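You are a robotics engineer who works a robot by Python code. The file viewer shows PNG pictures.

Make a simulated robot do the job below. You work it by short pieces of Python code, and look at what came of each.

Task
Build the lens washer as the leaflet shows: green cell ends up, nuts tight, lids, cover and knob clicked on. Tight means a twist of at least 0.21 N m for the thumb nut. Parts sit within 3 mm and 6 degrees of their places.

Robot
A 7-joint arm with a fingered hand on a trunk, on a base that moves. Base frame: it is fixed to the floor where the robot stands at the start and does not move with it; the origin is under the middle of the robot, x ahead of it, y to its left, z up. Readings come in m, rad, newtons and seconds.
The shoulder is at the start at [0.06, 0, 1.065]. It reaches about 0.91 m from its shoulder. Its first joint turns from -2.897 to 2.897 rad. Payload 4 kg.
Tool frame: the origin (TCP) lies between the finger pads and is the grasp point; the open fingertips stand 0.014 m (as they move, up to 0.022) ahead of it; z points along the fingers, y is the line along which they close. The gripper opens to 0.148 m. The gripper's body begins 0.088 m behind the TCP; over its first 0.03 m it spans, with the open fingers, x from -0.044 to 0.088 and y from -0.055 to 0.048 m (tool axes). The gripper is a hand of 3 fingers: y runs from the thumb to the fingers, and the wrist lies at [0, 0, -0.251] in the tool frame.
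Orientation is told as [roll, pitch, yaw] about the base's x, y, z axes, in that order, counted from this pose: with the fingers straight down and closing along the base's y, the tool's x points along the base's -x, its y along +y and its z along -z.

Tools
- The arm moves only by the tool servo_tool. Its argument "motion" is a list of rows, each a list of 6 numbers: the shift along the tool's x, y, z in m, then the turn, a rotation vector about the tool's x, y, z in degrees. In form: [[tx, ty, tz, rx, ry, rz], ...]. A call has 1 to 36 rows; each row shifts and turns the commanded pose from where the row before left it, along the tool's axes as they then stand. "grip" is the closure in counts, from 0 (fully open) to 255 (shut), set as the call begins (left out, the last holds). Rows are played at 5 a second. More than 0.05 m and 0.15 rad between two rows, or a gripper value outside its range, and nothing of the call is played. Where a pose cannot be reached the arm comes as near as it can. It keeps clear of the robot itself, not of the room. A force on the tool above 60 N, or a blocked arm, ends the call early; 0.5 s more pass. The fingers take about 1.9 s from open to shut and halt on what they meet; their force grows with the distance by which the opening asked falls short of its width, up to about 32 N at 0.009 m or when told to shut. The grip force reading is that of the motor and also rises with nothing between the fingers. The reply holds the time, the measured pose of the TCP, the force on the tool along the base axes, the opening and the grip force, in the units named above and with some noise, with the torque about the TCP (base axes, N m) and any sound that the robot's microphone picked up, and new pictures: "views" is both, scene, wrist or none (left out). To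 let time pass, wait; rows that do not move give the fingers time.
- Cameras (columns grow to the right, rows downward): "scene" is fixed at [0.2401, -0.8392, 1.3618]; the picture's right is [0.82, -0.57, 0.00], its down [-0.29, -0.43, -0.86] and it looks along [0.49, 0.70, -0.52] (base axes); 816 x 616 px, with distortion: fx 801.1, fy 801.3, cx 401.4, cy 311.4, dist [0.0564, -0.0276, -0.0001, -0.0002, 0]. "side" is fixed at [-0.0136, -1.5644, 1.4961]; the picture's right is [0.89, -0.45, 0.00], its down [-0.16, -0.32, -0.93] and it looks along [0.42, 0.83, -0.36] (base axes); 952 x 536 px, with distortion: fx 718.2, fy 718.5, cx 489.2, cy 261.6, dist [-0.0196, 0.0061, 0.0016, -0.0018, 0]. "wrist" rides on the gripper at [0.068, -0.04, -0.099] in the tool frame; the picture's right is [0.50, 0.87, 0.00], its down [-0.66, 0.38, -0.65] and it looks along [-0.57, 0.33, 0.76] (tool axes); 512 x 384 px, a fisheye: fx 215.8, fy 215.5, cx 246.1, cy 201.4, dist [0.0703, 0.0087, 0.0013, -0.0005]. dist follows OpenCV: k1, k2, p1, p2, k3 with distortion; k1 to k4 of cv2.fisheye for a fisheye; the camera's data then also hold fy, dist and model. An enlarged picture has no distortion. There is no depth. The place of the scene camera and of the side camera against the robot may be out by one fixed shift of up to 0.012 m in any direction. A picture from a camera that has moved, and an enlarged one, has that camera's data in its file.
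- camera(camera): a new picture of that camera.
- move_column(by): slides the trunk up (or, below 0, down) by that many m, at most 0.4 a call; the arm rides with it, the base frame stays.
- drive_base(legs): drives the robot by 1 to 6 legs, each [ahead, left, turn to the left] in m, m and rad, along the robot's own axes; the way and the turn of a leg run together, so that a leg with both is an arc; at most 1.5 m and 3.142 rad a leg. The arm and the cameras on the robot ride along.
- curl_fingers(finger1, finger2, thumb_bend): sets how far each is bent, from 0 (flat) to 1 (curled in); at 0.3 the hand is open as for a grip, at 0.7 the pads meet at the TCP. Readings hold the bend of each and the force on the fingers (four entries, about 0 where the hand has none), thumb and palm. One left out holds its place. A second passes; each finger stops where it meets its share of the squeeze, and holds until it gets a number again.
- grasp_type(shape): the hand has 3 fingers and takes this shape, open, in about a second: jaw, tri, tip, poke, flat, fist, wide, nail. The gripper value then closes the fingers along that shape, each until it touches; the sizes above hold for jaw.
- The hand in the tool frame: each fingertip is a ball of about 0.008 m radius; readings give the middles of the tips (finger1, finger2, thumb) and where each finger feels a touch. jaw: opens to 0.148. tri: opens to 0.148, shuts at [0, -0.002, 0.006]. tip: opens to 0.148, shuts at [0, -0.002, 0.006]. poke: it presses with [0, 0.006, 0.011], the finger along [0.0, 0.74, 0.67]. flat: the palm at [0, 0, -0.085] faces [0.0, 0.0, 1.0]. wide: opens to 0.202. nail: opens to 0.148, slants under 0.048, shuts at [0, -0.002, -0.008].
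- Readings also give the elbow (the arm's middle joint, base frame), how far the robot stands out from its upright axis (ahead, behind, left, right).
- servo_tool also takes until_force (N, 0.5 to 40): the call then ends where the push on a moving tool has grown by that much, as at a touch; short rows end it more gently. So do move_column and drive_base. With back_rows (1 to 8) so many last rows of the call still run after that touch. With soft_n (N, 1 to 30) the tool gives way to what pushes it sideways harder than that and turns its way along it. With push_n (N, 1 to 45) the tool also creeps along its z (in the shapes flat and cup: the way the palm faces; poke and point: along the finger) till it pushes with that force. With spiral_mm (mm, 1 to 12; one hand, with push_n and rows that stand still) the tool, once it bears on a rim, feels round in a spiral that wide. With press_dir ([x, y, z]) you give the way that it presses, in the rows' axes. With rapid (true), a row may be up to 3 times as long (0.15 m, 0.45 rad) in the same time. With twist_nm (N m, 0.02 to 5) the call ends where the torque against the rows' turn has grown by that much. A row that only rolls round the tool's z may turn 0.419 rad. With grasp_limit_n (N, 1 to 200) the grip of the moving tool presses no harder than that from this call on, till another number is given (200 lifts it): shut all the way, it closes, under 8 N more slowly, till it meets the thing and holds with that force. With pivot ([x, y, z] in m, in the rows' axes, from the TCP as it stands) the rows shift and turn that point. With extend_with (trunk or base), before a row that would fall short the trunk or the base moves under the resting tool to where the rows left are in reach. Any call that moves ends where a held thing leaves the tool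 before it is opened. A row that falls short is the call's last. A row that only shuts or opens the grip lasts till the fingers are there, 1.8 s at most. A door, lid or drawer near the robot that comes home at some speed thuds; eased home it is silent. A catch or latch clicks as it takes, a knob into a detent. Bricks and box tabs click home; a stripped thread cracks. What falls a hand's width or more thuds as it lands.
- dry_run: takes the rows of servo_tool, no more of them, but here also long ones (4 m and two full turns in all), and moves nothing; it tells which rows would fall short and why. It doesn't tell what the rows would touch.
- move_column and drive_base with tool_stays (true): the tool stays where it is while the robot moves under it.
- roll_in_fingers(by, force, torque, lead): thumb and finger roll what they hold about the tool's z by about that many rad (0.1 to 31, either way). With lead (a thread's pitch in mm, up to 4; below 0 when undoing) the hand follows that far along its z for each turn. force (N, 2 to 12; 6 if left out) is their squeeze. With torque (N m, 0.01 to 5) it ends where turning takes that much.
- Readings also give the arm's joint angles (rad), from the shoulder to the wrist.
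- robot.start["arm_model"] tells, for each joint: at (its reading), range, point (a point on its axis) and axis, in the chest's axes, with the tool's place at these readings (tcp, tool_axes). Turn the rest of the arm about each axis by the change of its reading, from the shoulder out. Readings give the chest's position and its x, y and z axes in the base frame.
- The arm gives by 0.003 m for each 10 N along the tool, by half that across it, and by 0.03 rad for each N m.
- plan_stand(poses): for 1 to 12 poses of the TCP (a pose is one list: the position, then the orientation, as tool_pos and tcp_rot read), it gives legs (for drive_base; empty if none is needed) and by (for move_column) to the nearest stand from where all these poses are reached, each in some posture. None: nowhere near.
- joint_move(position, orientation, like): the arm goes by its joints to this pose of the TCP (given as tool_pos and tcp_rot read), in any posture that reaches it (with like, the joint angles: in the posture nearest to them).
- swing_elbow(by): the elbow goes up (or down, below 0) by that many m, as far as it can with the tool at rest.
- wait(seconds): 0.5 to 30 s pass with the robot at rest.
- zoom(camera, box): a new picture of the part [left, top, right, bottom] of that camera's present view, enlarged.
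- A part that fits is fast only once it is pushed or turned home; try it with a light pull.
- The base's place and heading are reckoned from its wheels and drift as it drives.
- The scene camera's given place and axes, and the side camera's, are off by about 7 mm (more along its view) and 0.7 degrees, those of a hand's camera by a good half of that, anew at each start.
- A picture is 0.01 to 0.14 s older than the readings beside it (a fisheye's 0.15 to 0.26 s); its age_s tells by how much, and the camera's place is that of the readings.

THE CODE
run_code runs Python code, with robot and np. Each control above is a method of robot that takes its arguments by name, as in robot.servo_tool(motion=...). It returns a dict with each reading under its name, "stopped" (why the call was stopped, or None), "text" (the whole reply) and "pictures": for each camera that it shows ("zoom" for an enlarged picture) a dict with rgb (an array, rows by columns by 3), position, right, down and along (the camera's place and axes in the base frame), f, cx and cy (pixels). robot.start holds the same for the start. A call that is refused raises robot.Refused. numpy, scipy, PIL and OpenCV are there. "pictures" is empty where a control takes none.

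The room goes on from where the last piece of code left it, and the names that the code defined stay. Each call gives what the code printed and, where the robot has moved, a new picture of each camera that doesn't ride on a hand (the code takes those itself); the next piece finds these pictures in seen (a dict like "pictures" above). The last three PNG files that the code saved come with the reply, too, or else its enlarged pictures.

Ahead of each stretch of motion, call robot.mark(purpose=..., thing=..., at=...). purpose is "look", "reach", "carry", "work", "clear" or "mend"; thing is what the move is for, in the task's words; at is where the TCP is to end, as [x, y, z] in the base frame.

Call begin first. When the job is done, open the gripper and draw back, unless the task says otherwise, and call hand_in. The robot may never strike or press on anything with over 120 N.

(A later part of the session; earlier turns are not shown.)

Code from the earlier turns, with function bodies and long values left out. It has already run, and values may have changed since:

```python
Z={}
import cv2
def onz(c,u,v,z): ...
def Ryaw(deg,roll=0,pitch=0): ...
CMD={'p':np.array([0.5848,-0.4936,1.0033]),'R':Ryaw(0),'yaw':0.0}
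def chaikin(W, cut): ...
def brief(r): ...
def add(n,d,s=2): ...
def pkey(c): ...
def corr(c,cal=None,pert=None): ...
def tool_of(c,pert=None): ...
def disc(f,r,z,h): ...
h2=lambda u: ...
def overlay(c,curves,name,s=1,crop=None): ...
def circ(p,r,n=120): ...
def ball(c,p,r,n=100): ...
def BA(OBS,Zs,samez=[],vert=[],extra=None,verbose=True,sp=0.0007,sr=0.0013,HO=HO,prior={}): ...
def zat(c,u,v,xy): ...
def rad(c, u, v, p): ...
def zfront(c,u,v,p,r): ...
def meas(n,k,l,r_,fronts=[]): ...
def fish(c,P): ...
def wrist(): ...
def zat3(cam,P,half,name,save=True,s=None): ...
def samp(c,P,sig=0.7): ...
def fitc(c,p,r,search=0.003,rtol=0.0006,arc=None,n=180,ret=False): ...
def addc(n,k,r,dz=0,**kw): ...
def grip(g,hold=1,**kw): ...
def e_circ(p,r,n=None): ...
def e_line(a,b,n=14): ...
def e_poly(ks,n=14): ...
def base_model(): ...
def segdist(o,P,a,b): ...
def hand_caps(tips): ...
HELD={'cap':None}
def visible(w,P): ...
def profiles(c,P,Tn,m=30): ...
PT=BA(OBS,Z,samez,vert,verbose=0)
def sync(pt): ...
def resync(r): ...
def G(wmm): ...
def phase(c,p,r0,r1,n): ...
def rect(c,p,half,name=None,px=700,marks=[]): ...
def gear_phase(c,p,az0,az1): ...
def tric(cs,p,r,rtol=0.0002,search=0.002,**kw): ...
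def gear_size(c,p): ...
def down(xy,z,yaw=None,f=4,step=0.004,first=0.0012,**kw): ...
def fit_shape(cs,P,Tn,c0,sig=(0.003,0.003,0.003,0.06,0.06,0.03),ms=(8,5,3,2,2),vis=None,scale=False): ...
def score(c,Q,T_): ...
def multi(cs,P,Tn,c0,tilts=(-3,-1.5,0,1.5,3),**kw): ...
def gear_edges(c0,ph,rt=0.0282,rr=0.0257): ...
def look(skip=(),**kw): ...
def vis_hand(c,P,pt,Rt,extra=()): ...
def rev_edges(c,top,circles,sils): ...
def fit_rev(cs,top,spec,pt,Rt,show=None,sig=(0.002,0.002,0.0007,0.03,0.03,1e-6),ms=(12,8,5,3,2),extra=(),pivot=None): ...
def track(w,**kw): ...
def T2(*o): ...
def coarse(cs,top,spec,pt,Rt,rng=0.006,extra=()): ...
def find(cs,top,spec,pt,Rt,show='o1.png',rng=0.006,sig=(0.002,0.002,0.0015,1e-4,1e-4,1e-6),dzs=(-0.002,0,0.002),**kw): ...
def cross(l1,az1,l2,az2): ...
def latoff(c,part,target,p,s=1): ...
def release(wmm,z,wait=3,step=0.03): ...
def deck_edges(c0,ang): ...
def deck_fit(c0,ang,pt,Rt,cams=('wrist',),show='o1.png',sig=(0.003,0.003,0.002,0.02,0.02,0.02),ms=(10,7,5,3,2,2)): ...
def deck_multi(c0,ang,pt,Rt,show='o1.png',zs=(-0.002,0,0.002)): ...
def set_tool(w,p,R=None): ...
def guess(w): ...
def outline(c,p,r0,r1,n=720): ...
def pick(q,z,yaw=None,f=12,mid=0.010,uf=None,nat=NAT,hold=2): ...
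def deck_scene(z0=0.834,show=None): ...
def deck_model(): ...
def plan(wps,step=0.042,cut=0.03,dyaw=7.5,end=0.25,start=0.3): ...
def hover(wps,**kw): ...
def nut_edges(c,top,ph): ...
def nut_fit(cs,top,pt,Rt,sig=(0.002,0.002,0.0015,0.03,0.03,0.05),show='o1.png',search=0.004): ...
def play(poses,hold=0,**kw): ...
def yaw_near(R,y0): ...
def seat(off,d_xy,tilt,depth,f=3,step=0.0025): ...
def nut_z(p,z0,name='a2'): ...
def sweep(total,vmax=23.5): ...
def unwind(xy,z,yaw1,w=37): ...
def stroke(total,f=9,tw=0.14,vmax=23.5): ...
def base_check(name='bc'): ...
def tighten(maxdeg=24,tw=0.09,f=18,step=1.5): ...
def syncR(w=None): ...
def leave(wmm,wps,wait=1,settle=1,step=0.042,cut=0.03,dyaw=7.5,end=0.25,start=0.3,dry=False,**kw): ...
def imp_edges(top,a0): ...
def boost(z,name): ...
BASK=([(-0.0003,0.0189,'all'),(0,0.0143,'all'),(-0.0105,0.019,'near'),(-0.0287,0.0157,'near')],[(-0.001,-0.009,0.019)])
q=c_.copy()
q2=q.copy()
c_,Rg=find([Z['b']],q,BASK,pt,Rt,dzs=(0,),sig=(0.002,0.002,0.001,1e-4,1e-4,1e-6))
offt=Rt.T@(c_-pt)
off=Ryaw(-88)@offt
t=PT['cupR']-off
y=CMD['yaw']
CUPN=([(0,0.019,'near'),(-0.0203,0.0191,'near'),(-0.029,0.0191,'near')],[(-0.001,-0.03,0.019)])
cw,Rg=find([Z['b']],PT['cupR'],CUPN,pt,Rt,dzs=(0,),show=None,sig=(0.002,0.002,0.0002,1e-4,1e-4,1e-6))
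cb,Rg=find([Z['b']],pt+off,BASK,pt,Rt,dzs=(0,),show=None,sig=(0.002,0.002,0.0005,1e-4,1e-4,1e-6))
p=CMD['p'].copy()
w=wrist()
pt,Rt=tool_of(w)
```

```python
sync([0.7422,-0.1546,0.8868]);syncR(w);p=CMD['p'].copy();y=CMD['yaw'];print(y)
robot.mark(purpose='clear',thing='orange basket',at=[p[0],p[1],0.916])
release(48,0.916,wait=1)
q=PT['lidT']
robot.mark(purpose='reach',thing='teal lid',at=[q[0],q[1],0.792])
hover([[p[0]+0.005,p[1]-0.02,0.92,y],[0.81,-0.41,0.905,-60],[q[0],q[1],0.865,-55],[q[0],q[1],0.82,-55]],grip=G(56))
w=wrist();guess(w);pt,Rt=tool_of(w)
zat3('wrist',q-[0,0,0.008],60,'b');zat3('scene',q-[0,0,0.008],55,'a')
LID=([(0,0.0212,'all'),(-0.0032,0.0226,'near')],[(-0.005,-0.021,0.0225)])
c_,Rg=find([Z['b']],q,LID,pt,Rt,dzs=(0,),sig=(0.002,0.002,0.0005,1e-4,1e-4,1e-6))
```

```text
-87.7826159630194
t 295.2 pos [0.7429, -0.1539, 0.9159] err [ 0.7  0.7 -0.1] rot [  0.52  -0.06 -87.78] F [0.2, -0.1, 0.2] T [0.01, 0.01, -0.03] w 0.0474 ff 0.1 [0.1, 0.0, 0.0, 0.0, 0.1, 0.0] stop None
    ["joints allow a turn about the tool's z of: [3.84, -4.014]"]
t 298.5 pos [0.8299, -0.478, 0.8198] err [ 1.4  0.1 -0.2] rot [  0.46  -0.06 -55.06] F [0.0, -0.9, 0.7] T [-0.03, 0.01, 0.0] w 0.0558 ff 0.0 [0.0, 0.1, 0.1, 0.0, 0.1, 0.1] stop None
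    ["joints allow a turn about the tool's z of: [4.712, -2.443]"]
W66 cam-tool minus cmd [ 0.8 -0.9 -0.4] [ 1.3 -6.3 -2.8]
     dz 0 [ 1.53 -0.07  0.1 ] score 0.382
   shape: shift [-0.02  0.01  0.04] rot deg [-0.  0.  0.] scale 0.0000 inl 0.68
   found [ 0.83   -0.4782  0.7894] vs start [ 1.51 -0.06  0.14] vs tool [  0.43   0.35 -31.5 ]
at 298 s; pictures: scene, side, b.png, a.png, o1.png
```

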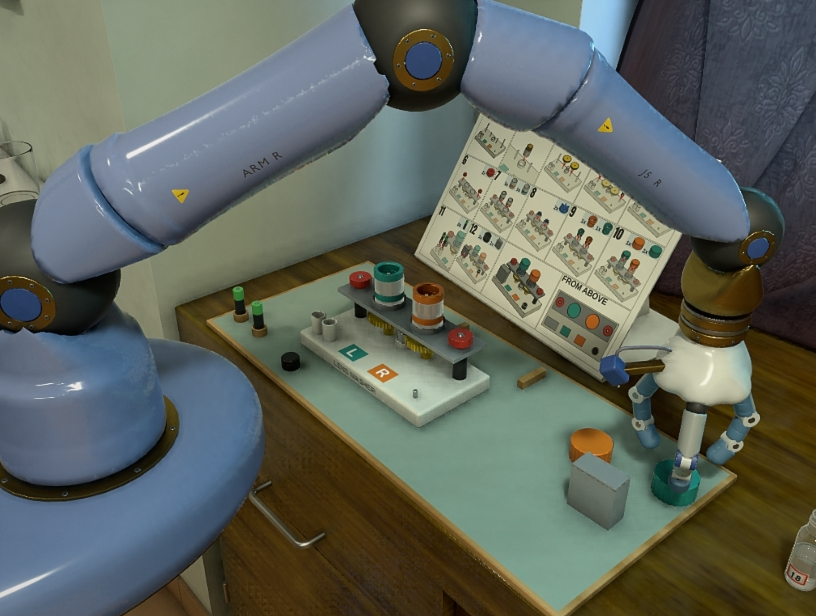

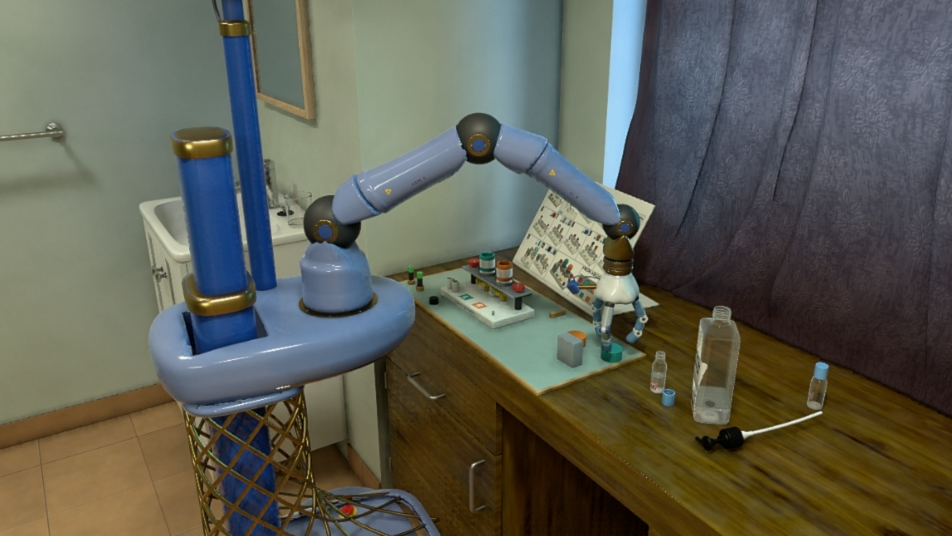

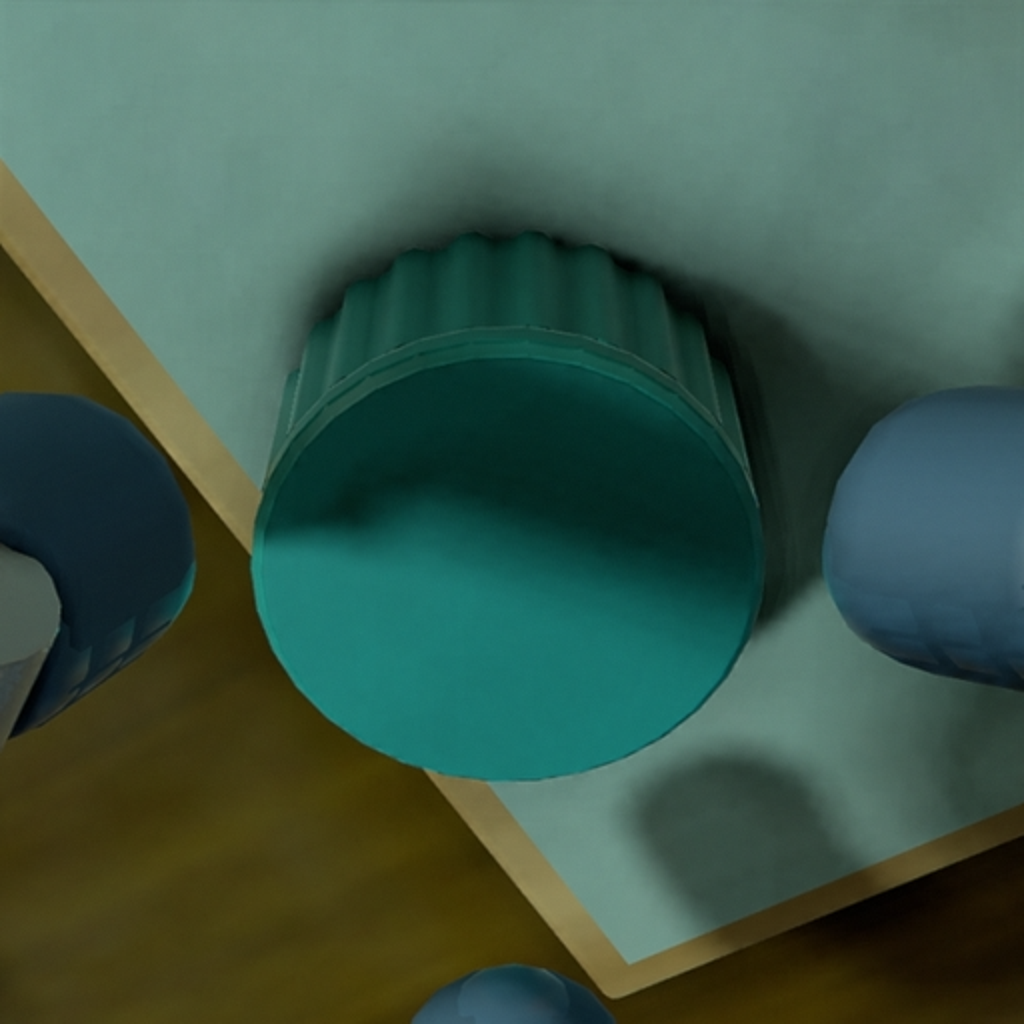

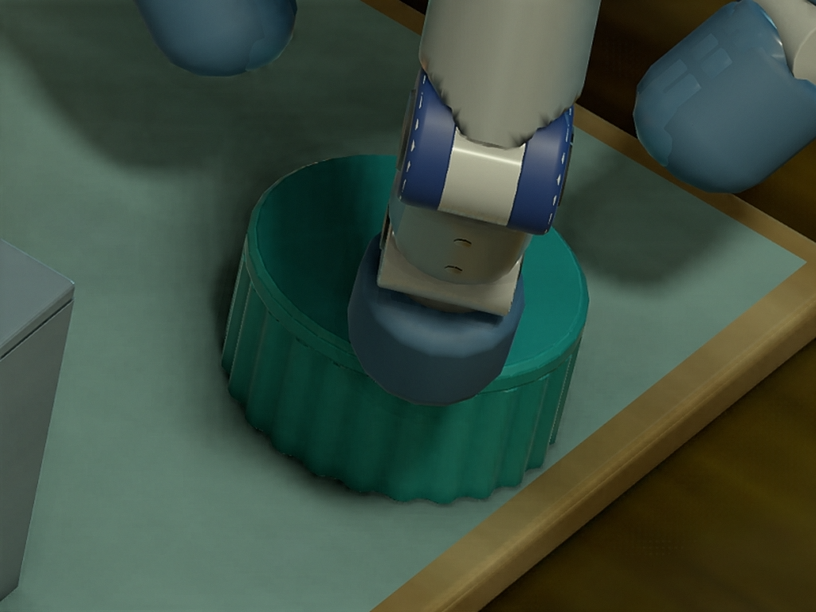

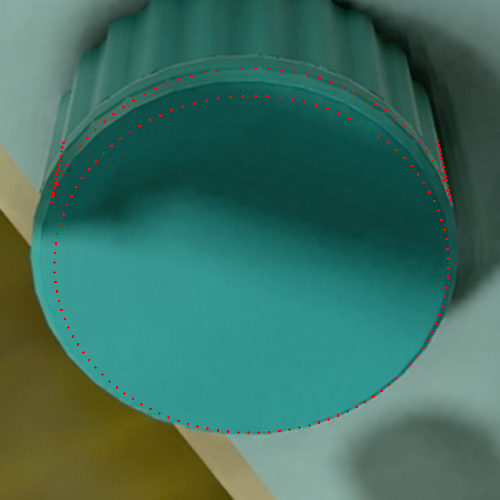

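```python
c0=onz(Z['b'],h2(508),h2(556),0.7895)
for r0 in (0.0218,0.0228):
    print(fitc(Z['b'],c0,r0,0.002,0.0004), fitc(Z['c'],PT['lidT'],r0,0.002,0.0004))
LID=([(0,0.0219,'all'),(-0.0008,0.0227,'all'),(-0.003,0.0228,'near')],[(-0.005,-0.021,0.0226)])
c_,Rg=find([Z['b']],c0,LID,pt,Rt,dzs=(0,),rng=0.002,sig=(0.002,0.002,0.001,1e-4,1e-4,1e-6))
```

```text
(array([ 0.8279, -0.4787,  0.7895]), np.float64(0.022284345720890348), np.float64(0.6666666666666666)) (array([ 0.8293, -0.4777,  0.7893]), np.float64(0.02183015773320558), np.float64(0.8444444444444444))
(array([ 0.8278, -0.4781,  0.7895]), np.float64(0.02304759021007564), np.float64(0.5333333333333333)) (array([ 0.8284, -0.4782,  0.7893]), np.float64(0.022719354148403998), np.float64(0.6777777777777778))
     dz 0 [ 2.52 -1.33  0.83] score 0.531
   shape: shift [0.01 0.08 0.11] rot deg [0. 0. 0.] scale 0.0000 inl 0.73
   found [ 0.8283 -0.4783  0.7904] vs start [ 2.53 -1.25  0.93] vs tool [ -1.29   0.22 -30.47]
at 298 s; pictures: o1.png
```

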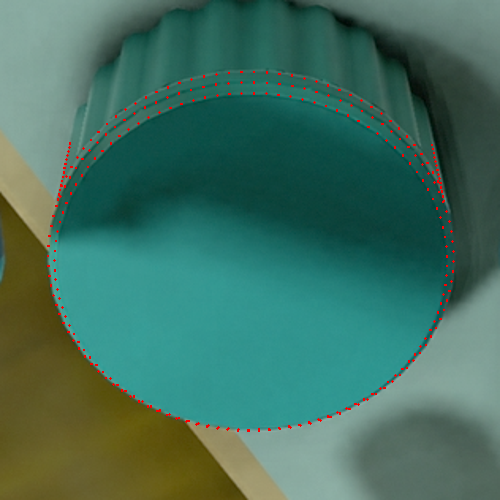

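```python
q=c_.copy();sync(q-(c_-pt));CMD['R']=Ryaw(-55.06,0.3,-0.1);CMD['yaw']=-55.06
q2=q.copy();q2[:2]=CMD['p'][:2]+0.8*(q[:2]-CMD['p'][:2])
r=pick(q2,q[2]+0.0012,f=20,nat=np.array([0,0.0004,0]))
w=wrist();guess(w);pt,Rt=tool_of(w)
zat3('wrist',q-[0,0,0.006],75,'b',save=False)
c_,Rg=find([Z['b']],q,LID,pt,Rt,dzs=(0,),rng=0.003,sig=(0.002,0.002,0.001,1e-4,1e-4,1e-6))
print(pt,CMD['p'],Rt.T@(c_-pt)*1000)
```

```text
t 299.8 pos [0.8267, -0.4774, 0.7892] err [-1.5  1.2 -2.4] rot [ -0.17   0.11 -55.12] F [-0.2, -0.6, 0.1] T [0.03, 0.0, 0.01] w 0.0558 ff 0.0 [0.0, 0.0, 0.1, 0.1, 0.0, 0.0] stop None
    ["joints allow a turn about the tool's z of: [4.712, -2.443]"]
t 301.2 pos [0.8266, -0.4773, 0.7893] err [-1.6  1.3 -2.3] rot [ -0.17   0.11 -55.12] F [0.0, -0.1, -0.2] T [0.01, -0.02, 0.03] w 0.0409 ff 20.1 [19.1, 18.0, 0.0, 0.0, 17.6, 0.0] stop None
    ['mean force: [-0.05, 0.15, 0.08]', 'touch: [[0.0202, 0.0118, 0.0045], [-0.0188, 0.0111, 0.0049], [0.0012, -0.0217, 0.0051]]', "joints allow a turn about the tool's z of: [4.712, -2.443]"]
   tips r [27.6 28.  27.6] z [5.3 5.  5.1] centre [-0.23  0.13] dia 39.5
W67 cam-tool minus cmd [-1.4  1.  -1.3] [ 1.2  4.4 -1.3]
     dz 0 [ 0.02  0.14 -0.46] score 0.512
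   shape: shift [ 0.02 -0.01 -0.02] rot deg [0. 0. 0.] scale -0.0000 inl 0.78
   found [ 0.8284 -0.4782  0.79  ] vs start [ 0.04  0.13 -0.48] vs tool [ 1.62 -0.71 -1.07]
[ 0.8267 -0.4775  0.791 ] [ 0.8282 -0.4786  0.7916] [-1.5095  0.9241  1.0673]
at 301 s; pictures: scene, side, o1.png
```

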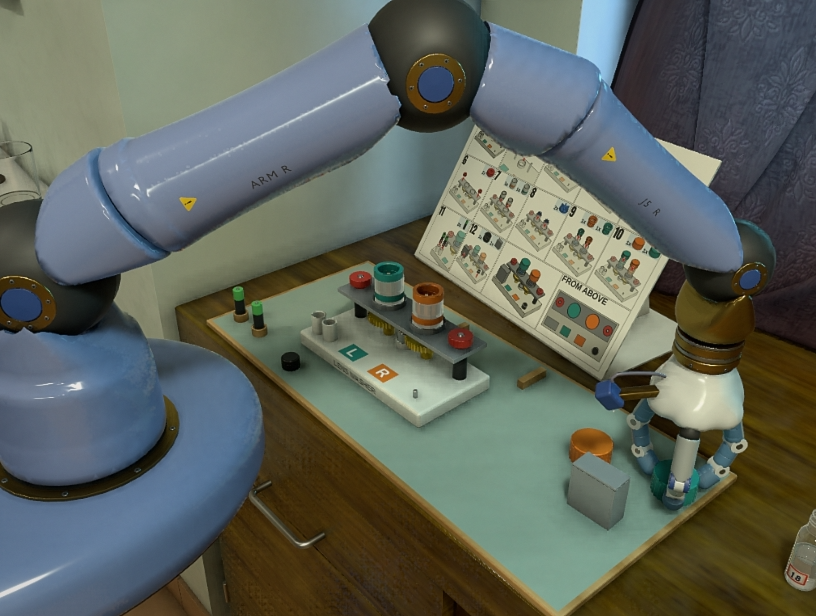

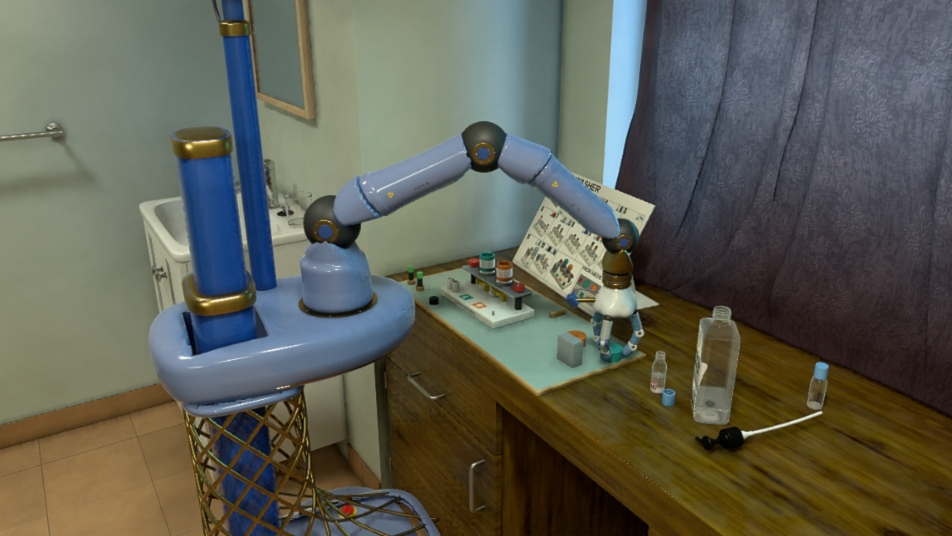

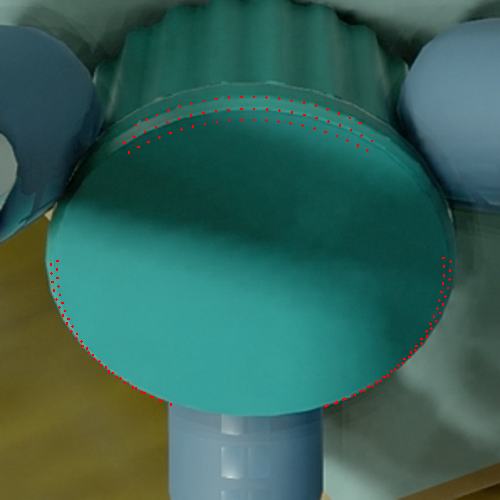

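```python
c_,Rg=find([Z['b']],c_+[-0.0015,0.0007,0.002],LID,pt,Rt,dzs=(0,),rng=0.001,sig=(0.002,0.002,0.002,1e-4,1e-4,1e-6),show='o2.png')
offt=Rt.T@(c_-pt);print(offt*1000);offt[:2]=np.clip(offt[:2],-0.0006,0.0006)
off=Ryaw(-88)@offt;HELD['cap']=(np.array([0,0,0.002]),np.array([0,0,0.018]),0.026)
PT['cupL']=np.array([0.7342,-0.0820,0.874])
t=PT['cupL']-off;sync([0.8272,-0.4778,0.7905]);p=CMD['p'].copy();y=CMD['yaw']
robot.mark(purpose='carry',thing='teal lid',at=[t[0],t[1],0.89])
hover([[p[0],p[1],0.87,y],[0.785,-0.30,0.93,-70],[t[0],t[1],0.932,-88],[t[0],t[1],0.913,-88]],start=0.25)
w=wrist();track(w);pt,Rt=tool_of(w)
zat3('wrist',pt+[0,0,-0.03],70,'b');zat3('scene',PT['cupL']+[0,0,0.012],42,'a')
CUPB=([(-0.0203,0.0191,'near'),(-0.029,0.0191,'near')],[(-0.001,-0.03,0.019)])
cw,Rg=find([Z['b']],PT['cupL'],CUPB,pt,Rt,dzs=(0,),show=None,rng=0.003,sig=(0.002,0.002,0.0002,1e-4,1e-4,1e-6))
cb,Rg=find([Z['b']],pt+off,LID,pt,Rt,dzs=(0,),rng=0.001,sig=(0.002,0.002,0.001,1e-4,1e-4,1e-6));print((cb-cw)*1000)
```

```text
dz 0 [-0.87  0.48  0.21] score 0.598
   shape: shift [-0.01  0.01  0.01] rot deg [0. 0. 0.] scale 0.0000 inl 0.84
   found [ 0.826  -0.477   0.7922] vs start [-0.88  0.48  0.22] vs tool [-0.76  0.47  1.15]
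[ 0.8262 -0.3553 -1.145 ]
t 305.1 pos [0.7366, -0.082, 0.9121] err [ 2.   0.6 -0.9] rot [  0.06  -0.11 -87.95] F [-0.1, 0.1, 0.8] T [0.01, -0.02, 0.01] w 0.0409 ff 20.1 [20.0, 17.7, 0.0, 0.0, 16.8, 0.1] stop None
    ['touch: [[0.0198, 0.0111, 0.005], [-0.0196, 0.0123, 0.0054], [0.0013, -0.0223, 0.005]]', "joints allow a turn about the tool's z of: [3.665, -4.189]"]
W68 cam-tool minus cmd [0.9 1.5 0.4] [-1.2 -0.4 -1.3]
track ['R 10/13', 'L 54/56', 'well1 41/48', 'well2 44/48', 'endL 15/16', 'efL 16/16', 'ebL 15/16', 'efR 1/7'] 
   tool [ 0.7356 -0.0831  0.9142] minus cmd [ 0.99 -0.53  1.23] rot [-0.2  0.2  0.3] pert [-0.1 -2.1  0.8 -0.7 -0.3  2.4]
     dz 0 [0.19 0.02 0.09] score 0.829
   shape: shift [-0.01  0.02  0.08] rot deg [0. 0. 0.] scale 0.0000 inl 0.93
   found [ 0.7344 -0.082   0.8742] vs start [0.18 0.05 0.17] vs tool [ -1.19   1.16 -40.06]
     dz 0 [0.57 0.24 0.24] score 0.525
   shape: shift [-0.01  0.01  0.02] rot deg [0. 0. 0.] scale 0.0000 inl 0.73
   found [ 0.7357 -0.0823  0.9156] vs start [0.55 0.25 0.25] vs tool [0.18 0.84 1.4 ]
[ 1.3714 -0.324  41.455 ]
at 305 s; pictures: scene, side, b.png, a.png, o1.png
```

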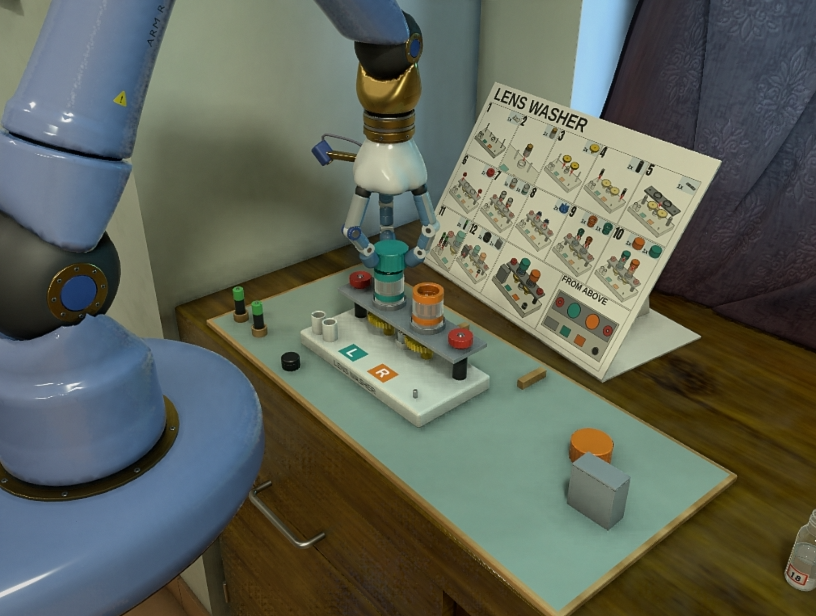

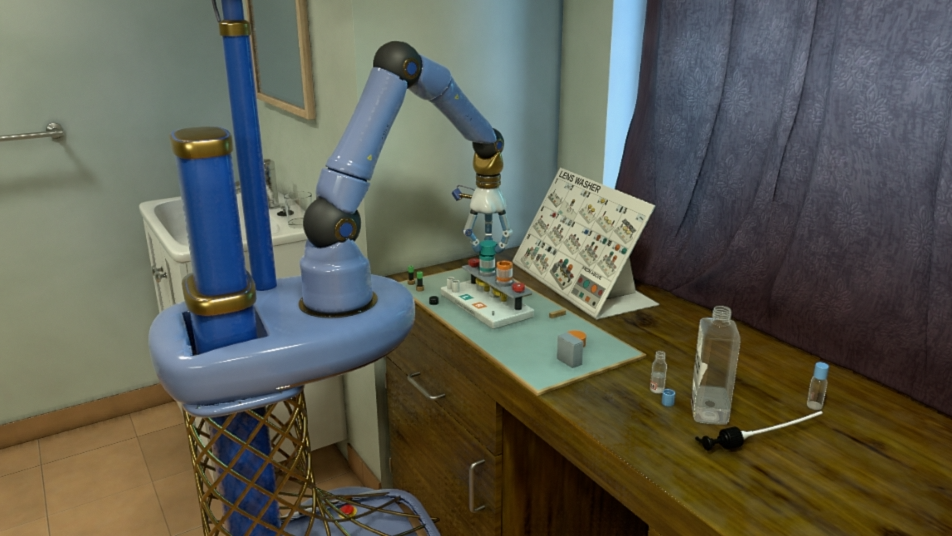

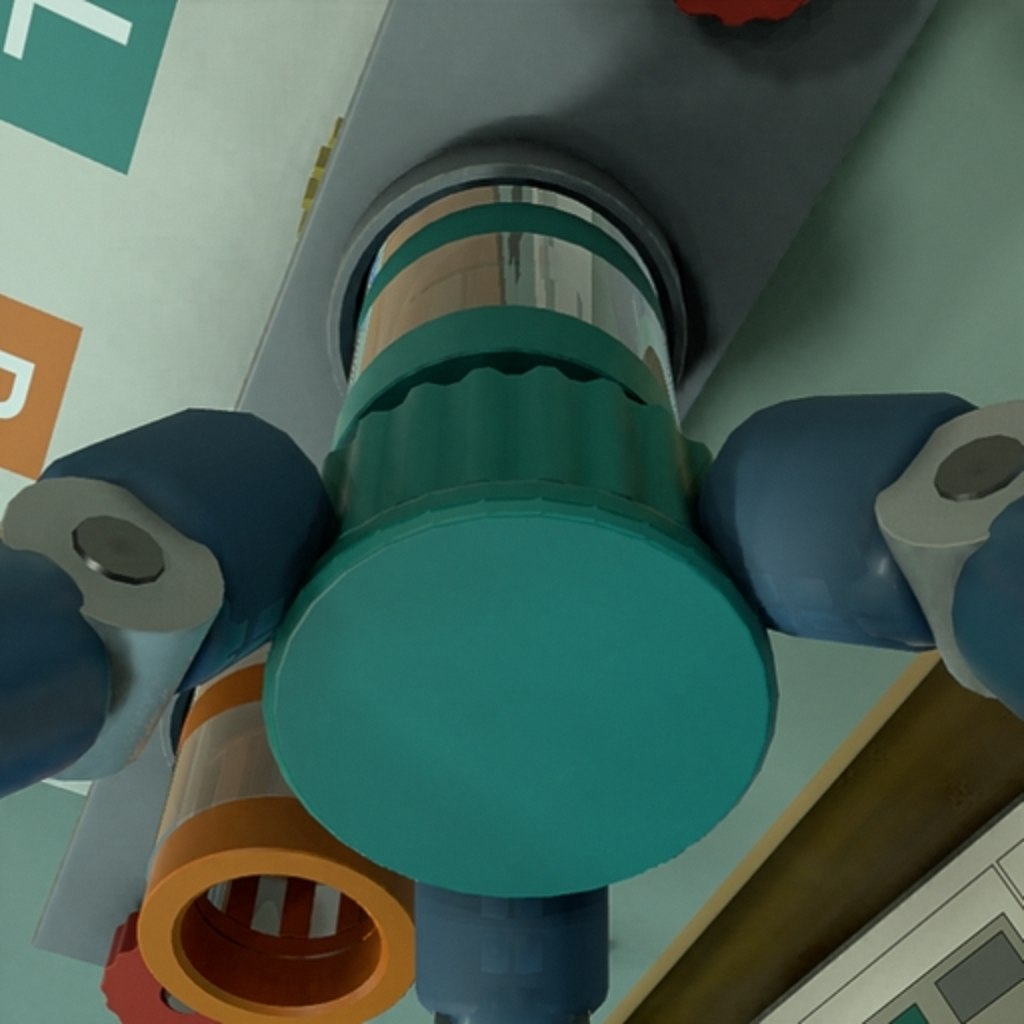

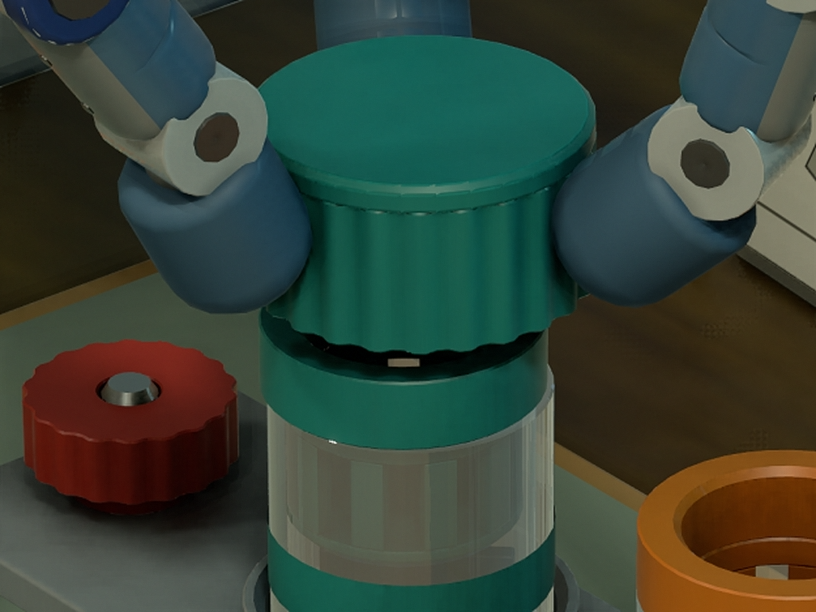

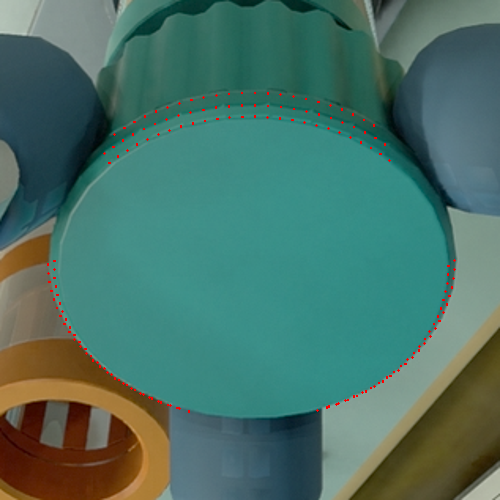

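```python
p=CMD['p'].copy()
r=down([p[0]-0.0014,p[1]+0.0003],p[2]-0.031,f=5,first=0.0012)
w=wrist();guess(w);pt,Rt=tool_of(w);print(pt)
zat3('wrist',pt+[0,0,-0.03],70,'b');zat3('scene',PT['cupL']+[0,0,-0.005],42,'a')
```

```text
t 307.6 pos [0.7352, -0.0824, 0.8871] err [ 2.  -0.1  5.1] rot [  0.11  -0.06 -87.95] F [0.2, 0.2, 1.2] T [0.03, 0.01, -0.02] w 0.0415 ff 19.8 [20.7, 18.5, 0.1, 0.0, 18.0, 0.0] stop stopped in row 10: the force on the tool changed by as much as was asked; the commanded pose now lies on the row's line, as far along as the tool got
    ['touch: [[0.0194, 0.0107, 0.005], [-0.0191, 0.0114, 0.0053], [0.0008, -0.0219, 0.0053]]', "joints allow a turn about the tool's z of: [3.665, -4.189]", "stopped in row 10: the force on the tool changed by as much as was asked; the commanded pose now lies on the row's line, as far along as the tool got"]
W69 cam-tool minus cmd [0.8 0.9 0.3] [-2.4 -0.5 -0.9]
[ 0.7346 -0.0819  0.8887]
at 308 s; pictures: scene, side, b.png, a.png
```

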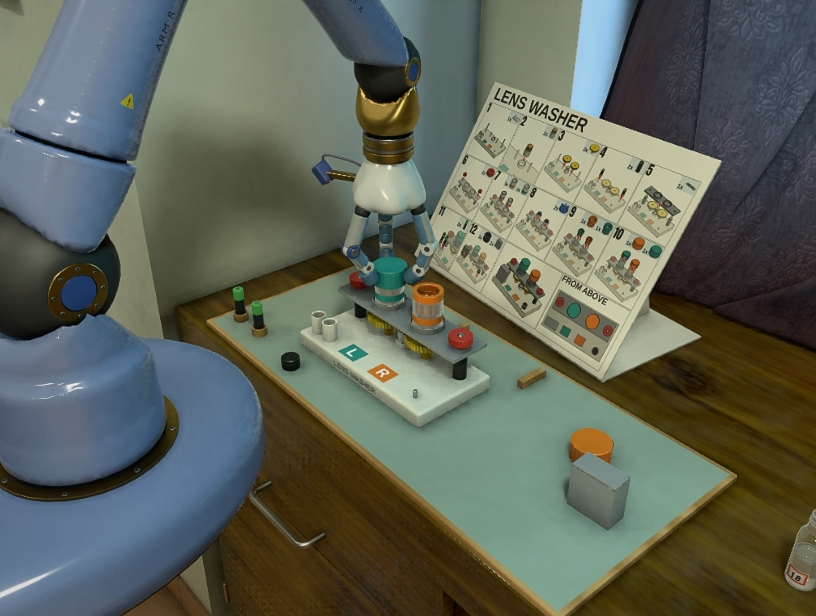

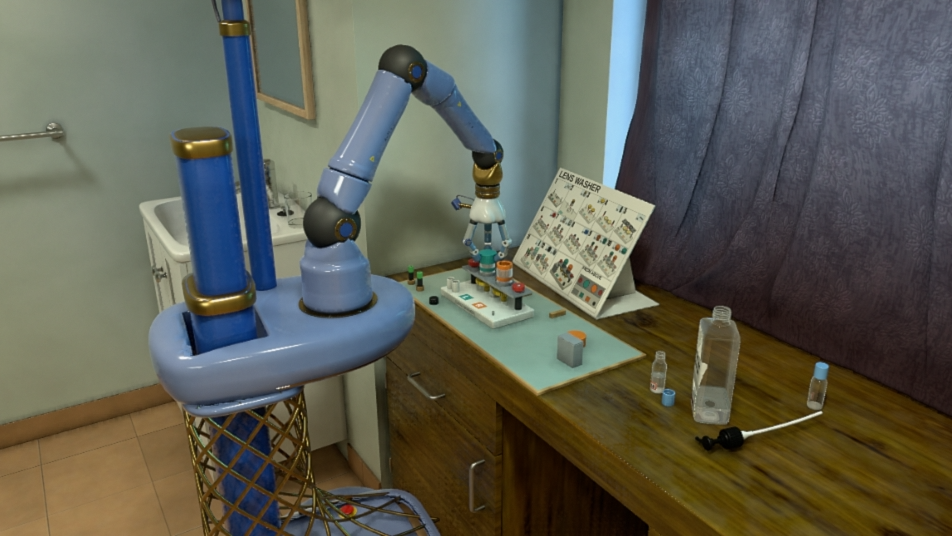

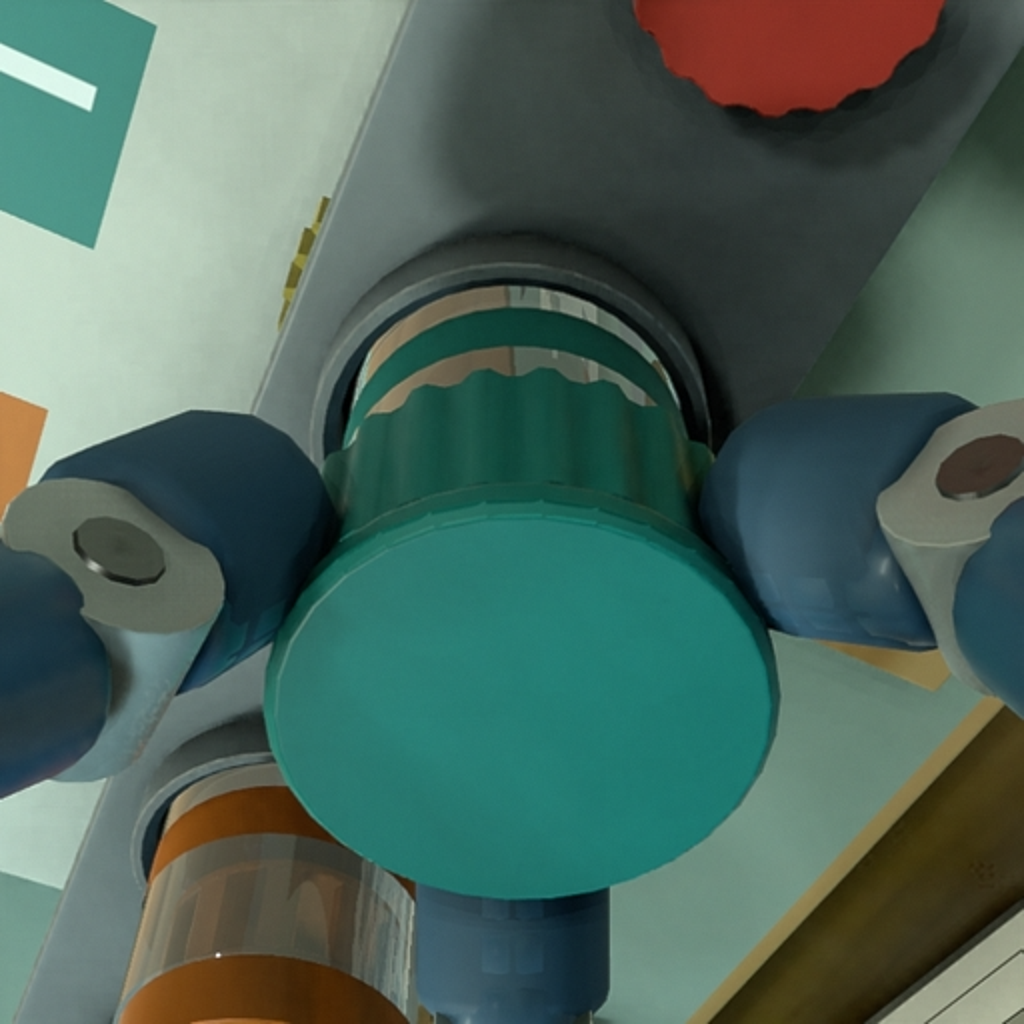

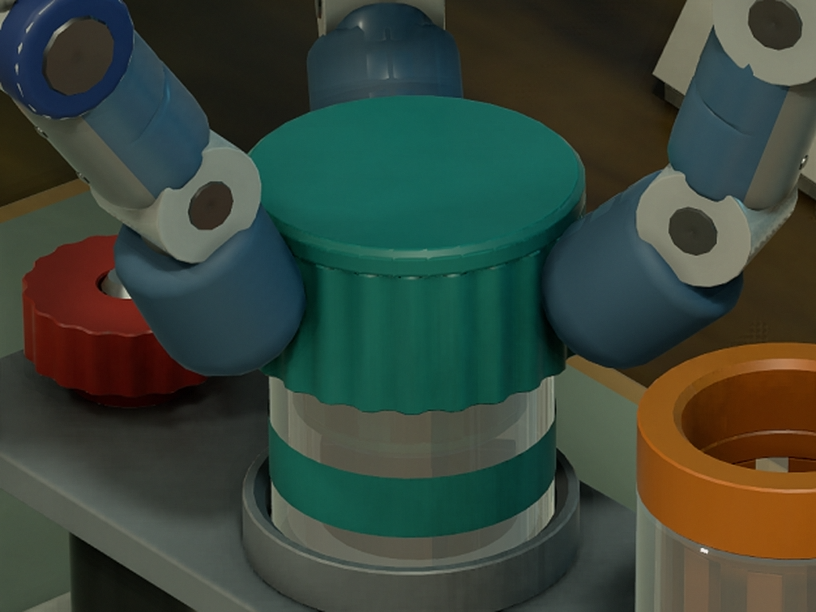

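```python
print('lid top before',zfront(Z['a'],415,262,PT['cupL'],0.0227))
p=CMD['p'].copy()
robot.mark(purpose='work',thing='teal lid',at=[p[0],p[1],0.886])
r=play([(p-[0,0,0.0012*k],CMD['R']) for k in range(1,11)],until_force=20)
print(r['text'])
if r['stopped']: CMD['p'][2]=r['tool_pos'][2]+0.0005
zat3('scene',PT['cupL']+[0,0,-0.005],42,'a')
```

```text
lid top before 0.8883368202885139
t 310.2 pos [0.7347, -0.0832, 0.8861] err [ 1.5 -0.9 10.5] rot [  0.4    0.11 -88.06] F [0.5, 0.1, 3.1] T [0.01, 0.0, 0.06] w 0.0424 ff 20.0 [19.9, 19.1, 0.0, 0.0, 18.5, 0.1] stop stopped in row 10: the force on the tool changed by as much as was asked; the commanded pose now lies on the row's line, as far along as the tool got
    ['touch: [[0.0208, 0.0108, 0.0042], [-0.0194, 0.0107, 0.0049], [0.0016, -0.0224, 0.0046]]', "joints allow a turn about the tool's z of: [3.665, -4.189]", 'heard: snap', "stopped in row 10: the force on the tool changed by as much as was asked; the commanded pose now lies on the row's line, as far along as the tool got"]
clock: 310.2
tool_pos: [0.7347, -0.0832, 0.8861]
tcp_rot: [0.007, 0.002, -1.537]
force: [0.5, 0.1, 3.1]
torque: [0.01, 0.0, 0.06]
gripper_width: 0.0424
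finger_force: 20.0
shape: tip
bend: [0.6, 0.6, 0.59]
finger forces: [19.9, 19.1, 0.0, 0.0, 18.5, 0.1]
fingertips: [[0.0239, 0.0138, 0.0053], [-0.0229, 0.014, 0.0045], [-0.0002, -0.0276, 0.0051]]
touch: [[0.0208, 0.0108, 0.0042], [-0.0194, 0.0107, 0.0049], [0.0016, -0.0224, 0.0046]]
joint angles: [-0.25, 0.464, 0.072, 1.932, -0.047, 0.742, 0.314]
elbow: [0.5026, -0.1667, 1.3494]
joints allow a turn about the tool's z of: [3.665, -4.189]
trunk travel left (down, up): [-0.499, 0.091]
robot x, y, heading: [0.2636, -0.2139, 0.003]
stands out: [0.524, 0.323, 0.31, 0.303]
chest position: [0.265, -0.2129, 1.064]
chest axes: [[1.0, -0.0003, 0.0001], [0.0003, 1.0, 0.0], [-0.0001, 0.0, 1.0]]
heard: snap
stopped in row 10: the force on the tool changed by as much as was asked; the commanded pose now lies on the row's line, as far along as the tool got
at 310 s; pictures: scene, side, a.png
```

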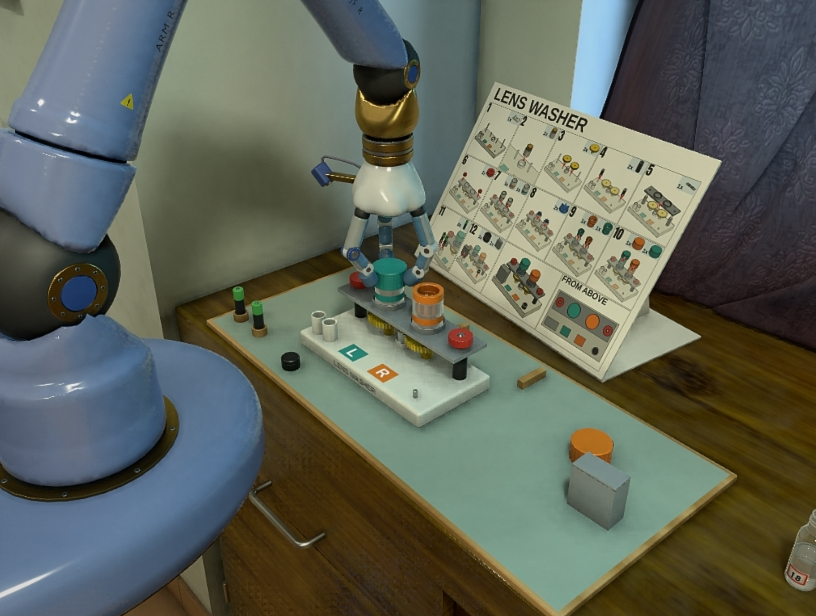

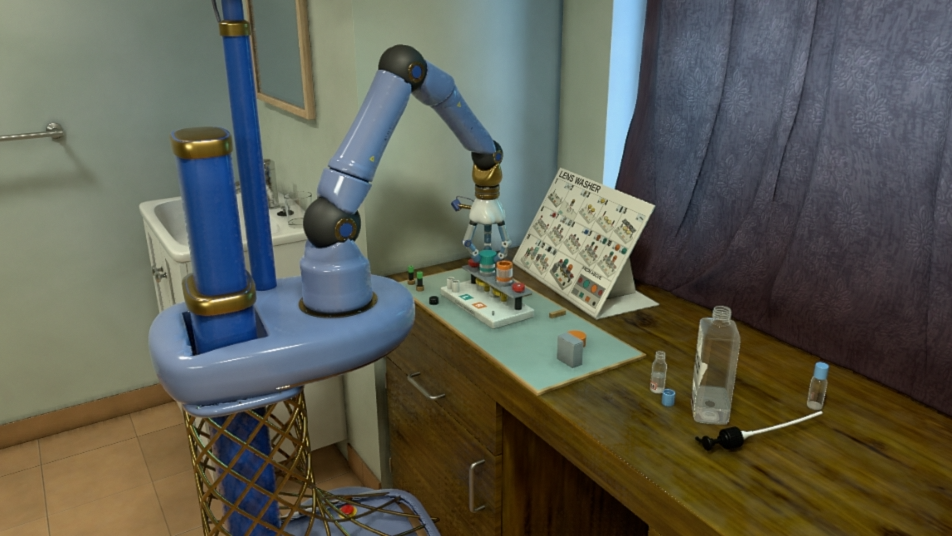

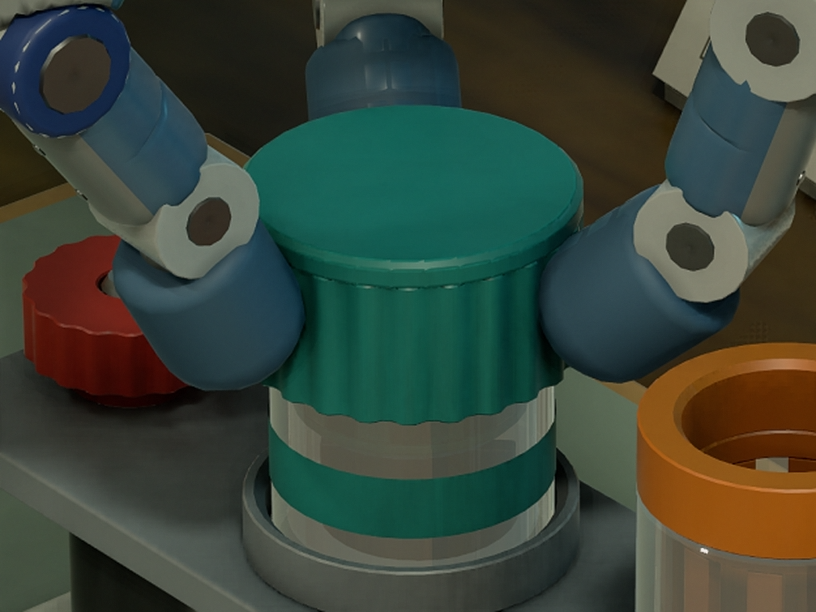

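```python
Z['a0']=Z['a'];p=CMD['p'].copy()
r=play([(p+[0,0,0.001*k],CMD['R']) for k in (1,2,2.8)])
zat3('scene',PT['cupL']+[0,0,-0.005],42,'a')
def vshift(z0,z1,box):
    a,b=[np.float32(z['rgb'][box[1]:box[3],box[0]:box[2]].mean(2)) for z in(z0,z1)]
    M=np.eye(2,3,dtype=np.float32);_,M=cv2.findTransformECC(cv2.GaussianBlur(a,(0,0),3),cv2.GaussianBlur(b,(0,0),3),M,cv2.MOTION_TRANSLATION);return M[:,2]
print('band px',vshift(Z['a0'],Z['a'],(330,450,500,555)),'lid px',vshift(Z['a0'],Z['a'],(330,230,500,320)))
```

```text
t 310.9 pos [0.7345, -0.0832, 0.8868] err [ 1.3 -0.9 -2.6] rot [ -0.29   0.06 -87.89] F [0.2, 0.4, -0.3] T [0.01, 0.03, 0.07] w 0.0423 ff 20.3 [19.6, 19.0, 0.0, 0.0, 18.3, 0.1] stop None
    ['touch: [[0.0203, 0.0113, 0.0054], [-0.0192, 0.0114, 0.0048], [0.0006, -0.0226, 0.0048]]', "joints allow a turn about the tool's z of: [3.665, -4.189]"]
band px [-1.8365 -4.0741] lid px [-1.0378 -5.5185]
at 311 s; pictures: scene, side, a.png
```

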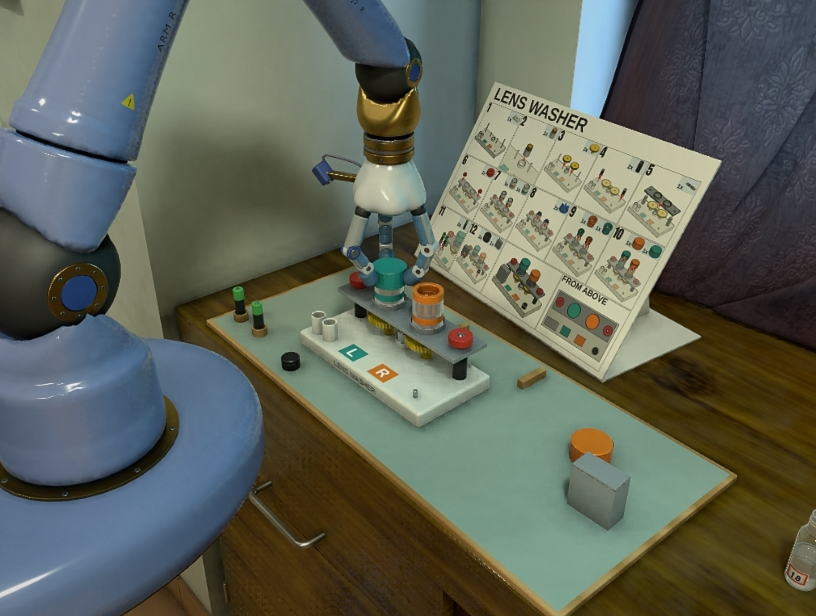

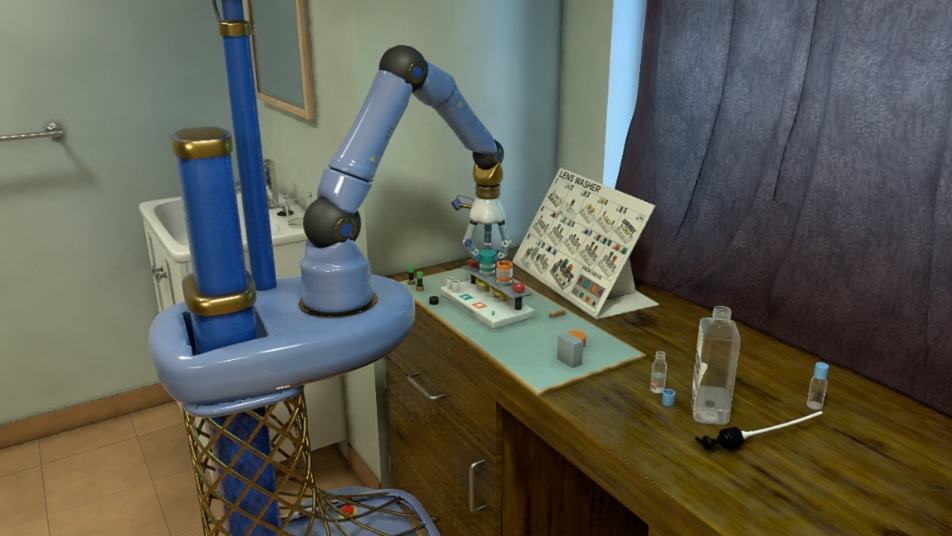

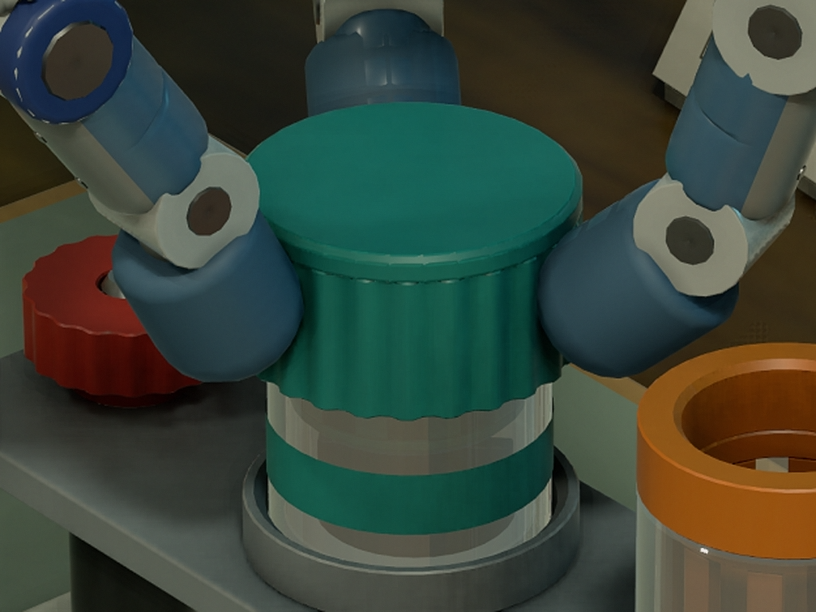

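```python
p=CMD['p'].copy()
r=play([(p-[0,0,0.0008*k],CMD['R']) for k in (1,2)],until_force=2)
sync([0.7340,-0.0826,0.8868]);p=CMD['p'].copy()
robot.mark(purpose='clear',thing='teal lid',at=[p[0],p[1],0.92])
release(56,0.92,wait=2)
zat3('scene',PT['cupL']+[0,0,-0.012],42,'c')
q=PT['lidO']
robot.mark(purpose='reach',thing='orange lid',at=[q[0],q[1],0.791])
hover([[p[0]+0.004,p[1]-0.02,0.925,-88],[0.775,-0.30,0.92,-88],[q[0],q[1],0.875,-88],[q[0],q[1],0.82,-88]])
w=wrist();guess(w);pt,Rt=tool_of(w)
zat3('wrist',q-[0,0,0.008],60,'b',save=False)
c_,Rg=find([Z['b']],q,LID,pt,Rt,dzs=(0,0.0015),rng=0.003,sig=(0.002,0.002,0.001,1e-4,1e-4,1e-6))
```

```text
t 312.1 pos [0.7349, -0.0828, 0.8854] err [ 1.7 -0.5 -2.4] rot [ -0.29   0.06 -87.89] F [0.1, -1.6, 1.4] T [0.0, -0.03, 0.01] w 0.0423 ff 20.0 [19.5, 18.9, 0.0, 0.0, 18.5, 0.0] stop stopped in row 2: the force on the tool changed by as much as was asked; the commanded pose now lies on the row's line, as far along as the tool got
    ['touch: [[0.0205, 0.0106, 0.005], [-0.019, 0.0108, 0.005], [0.0015, -0.0218, 0.0053]]', "joints allow a turn about the tool's z of: [3.665, -4.189]", "stopped in row 2: the force on the tool changed by as much as was asked; the commanded pose now lies on the row's line, as far along as the tool got"]
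t 314.4 pos [0.7343, -0.081, 0.9202] err [0.3 1.6 0.2] rot [ -0.29   0.06 -87.89] F [-0.5, -0.3, 0.1] T [-0.05, 0.03, 0.01] w 0.0549 ff 0.0 [0.1, 0.0, 0.1, 0.0, 0.0, 0.0] stop None
    ["joints allow a turn about the tool's z of: [3.665, -4.189]"]
t 317.4 pos [0.7944, -0.3898, 0.8181] err [ 0.8  3.  -1.9] rot [ -0.29   0.06 -87.89] F [0.3, -0.6, 0.0] T [0.0, -0.01, -0.02] w 0.0549 ff 0.1 [0.1, 0.0, 0.0, 0.0, 0.0, 0.0] stop None
    ["joints allow a turn about the tool's z of: [4.189, -3.316]"]
W70 cam-tool minus cmd [-0.5  2.2 -0.5] [0.4 5.  0.6]
     dz 0 [0.12 2.57 0.14] score 0.511
     dz 0.0015 [0.07 2.63 0.26] score 0.512
   shape: shift [ 0.04 -0.04 -0.09] rot deg [ 0. -0. -0.] scale -0.0000 inl 0.84
   found [ 0.7937 -0.3902  0.7897] vs start [0.1  2.59 0.17] vs tool [ -0.05  -0.04 -30.24]
at 317 s; pictures: scene, side, c.png, o1.png
```

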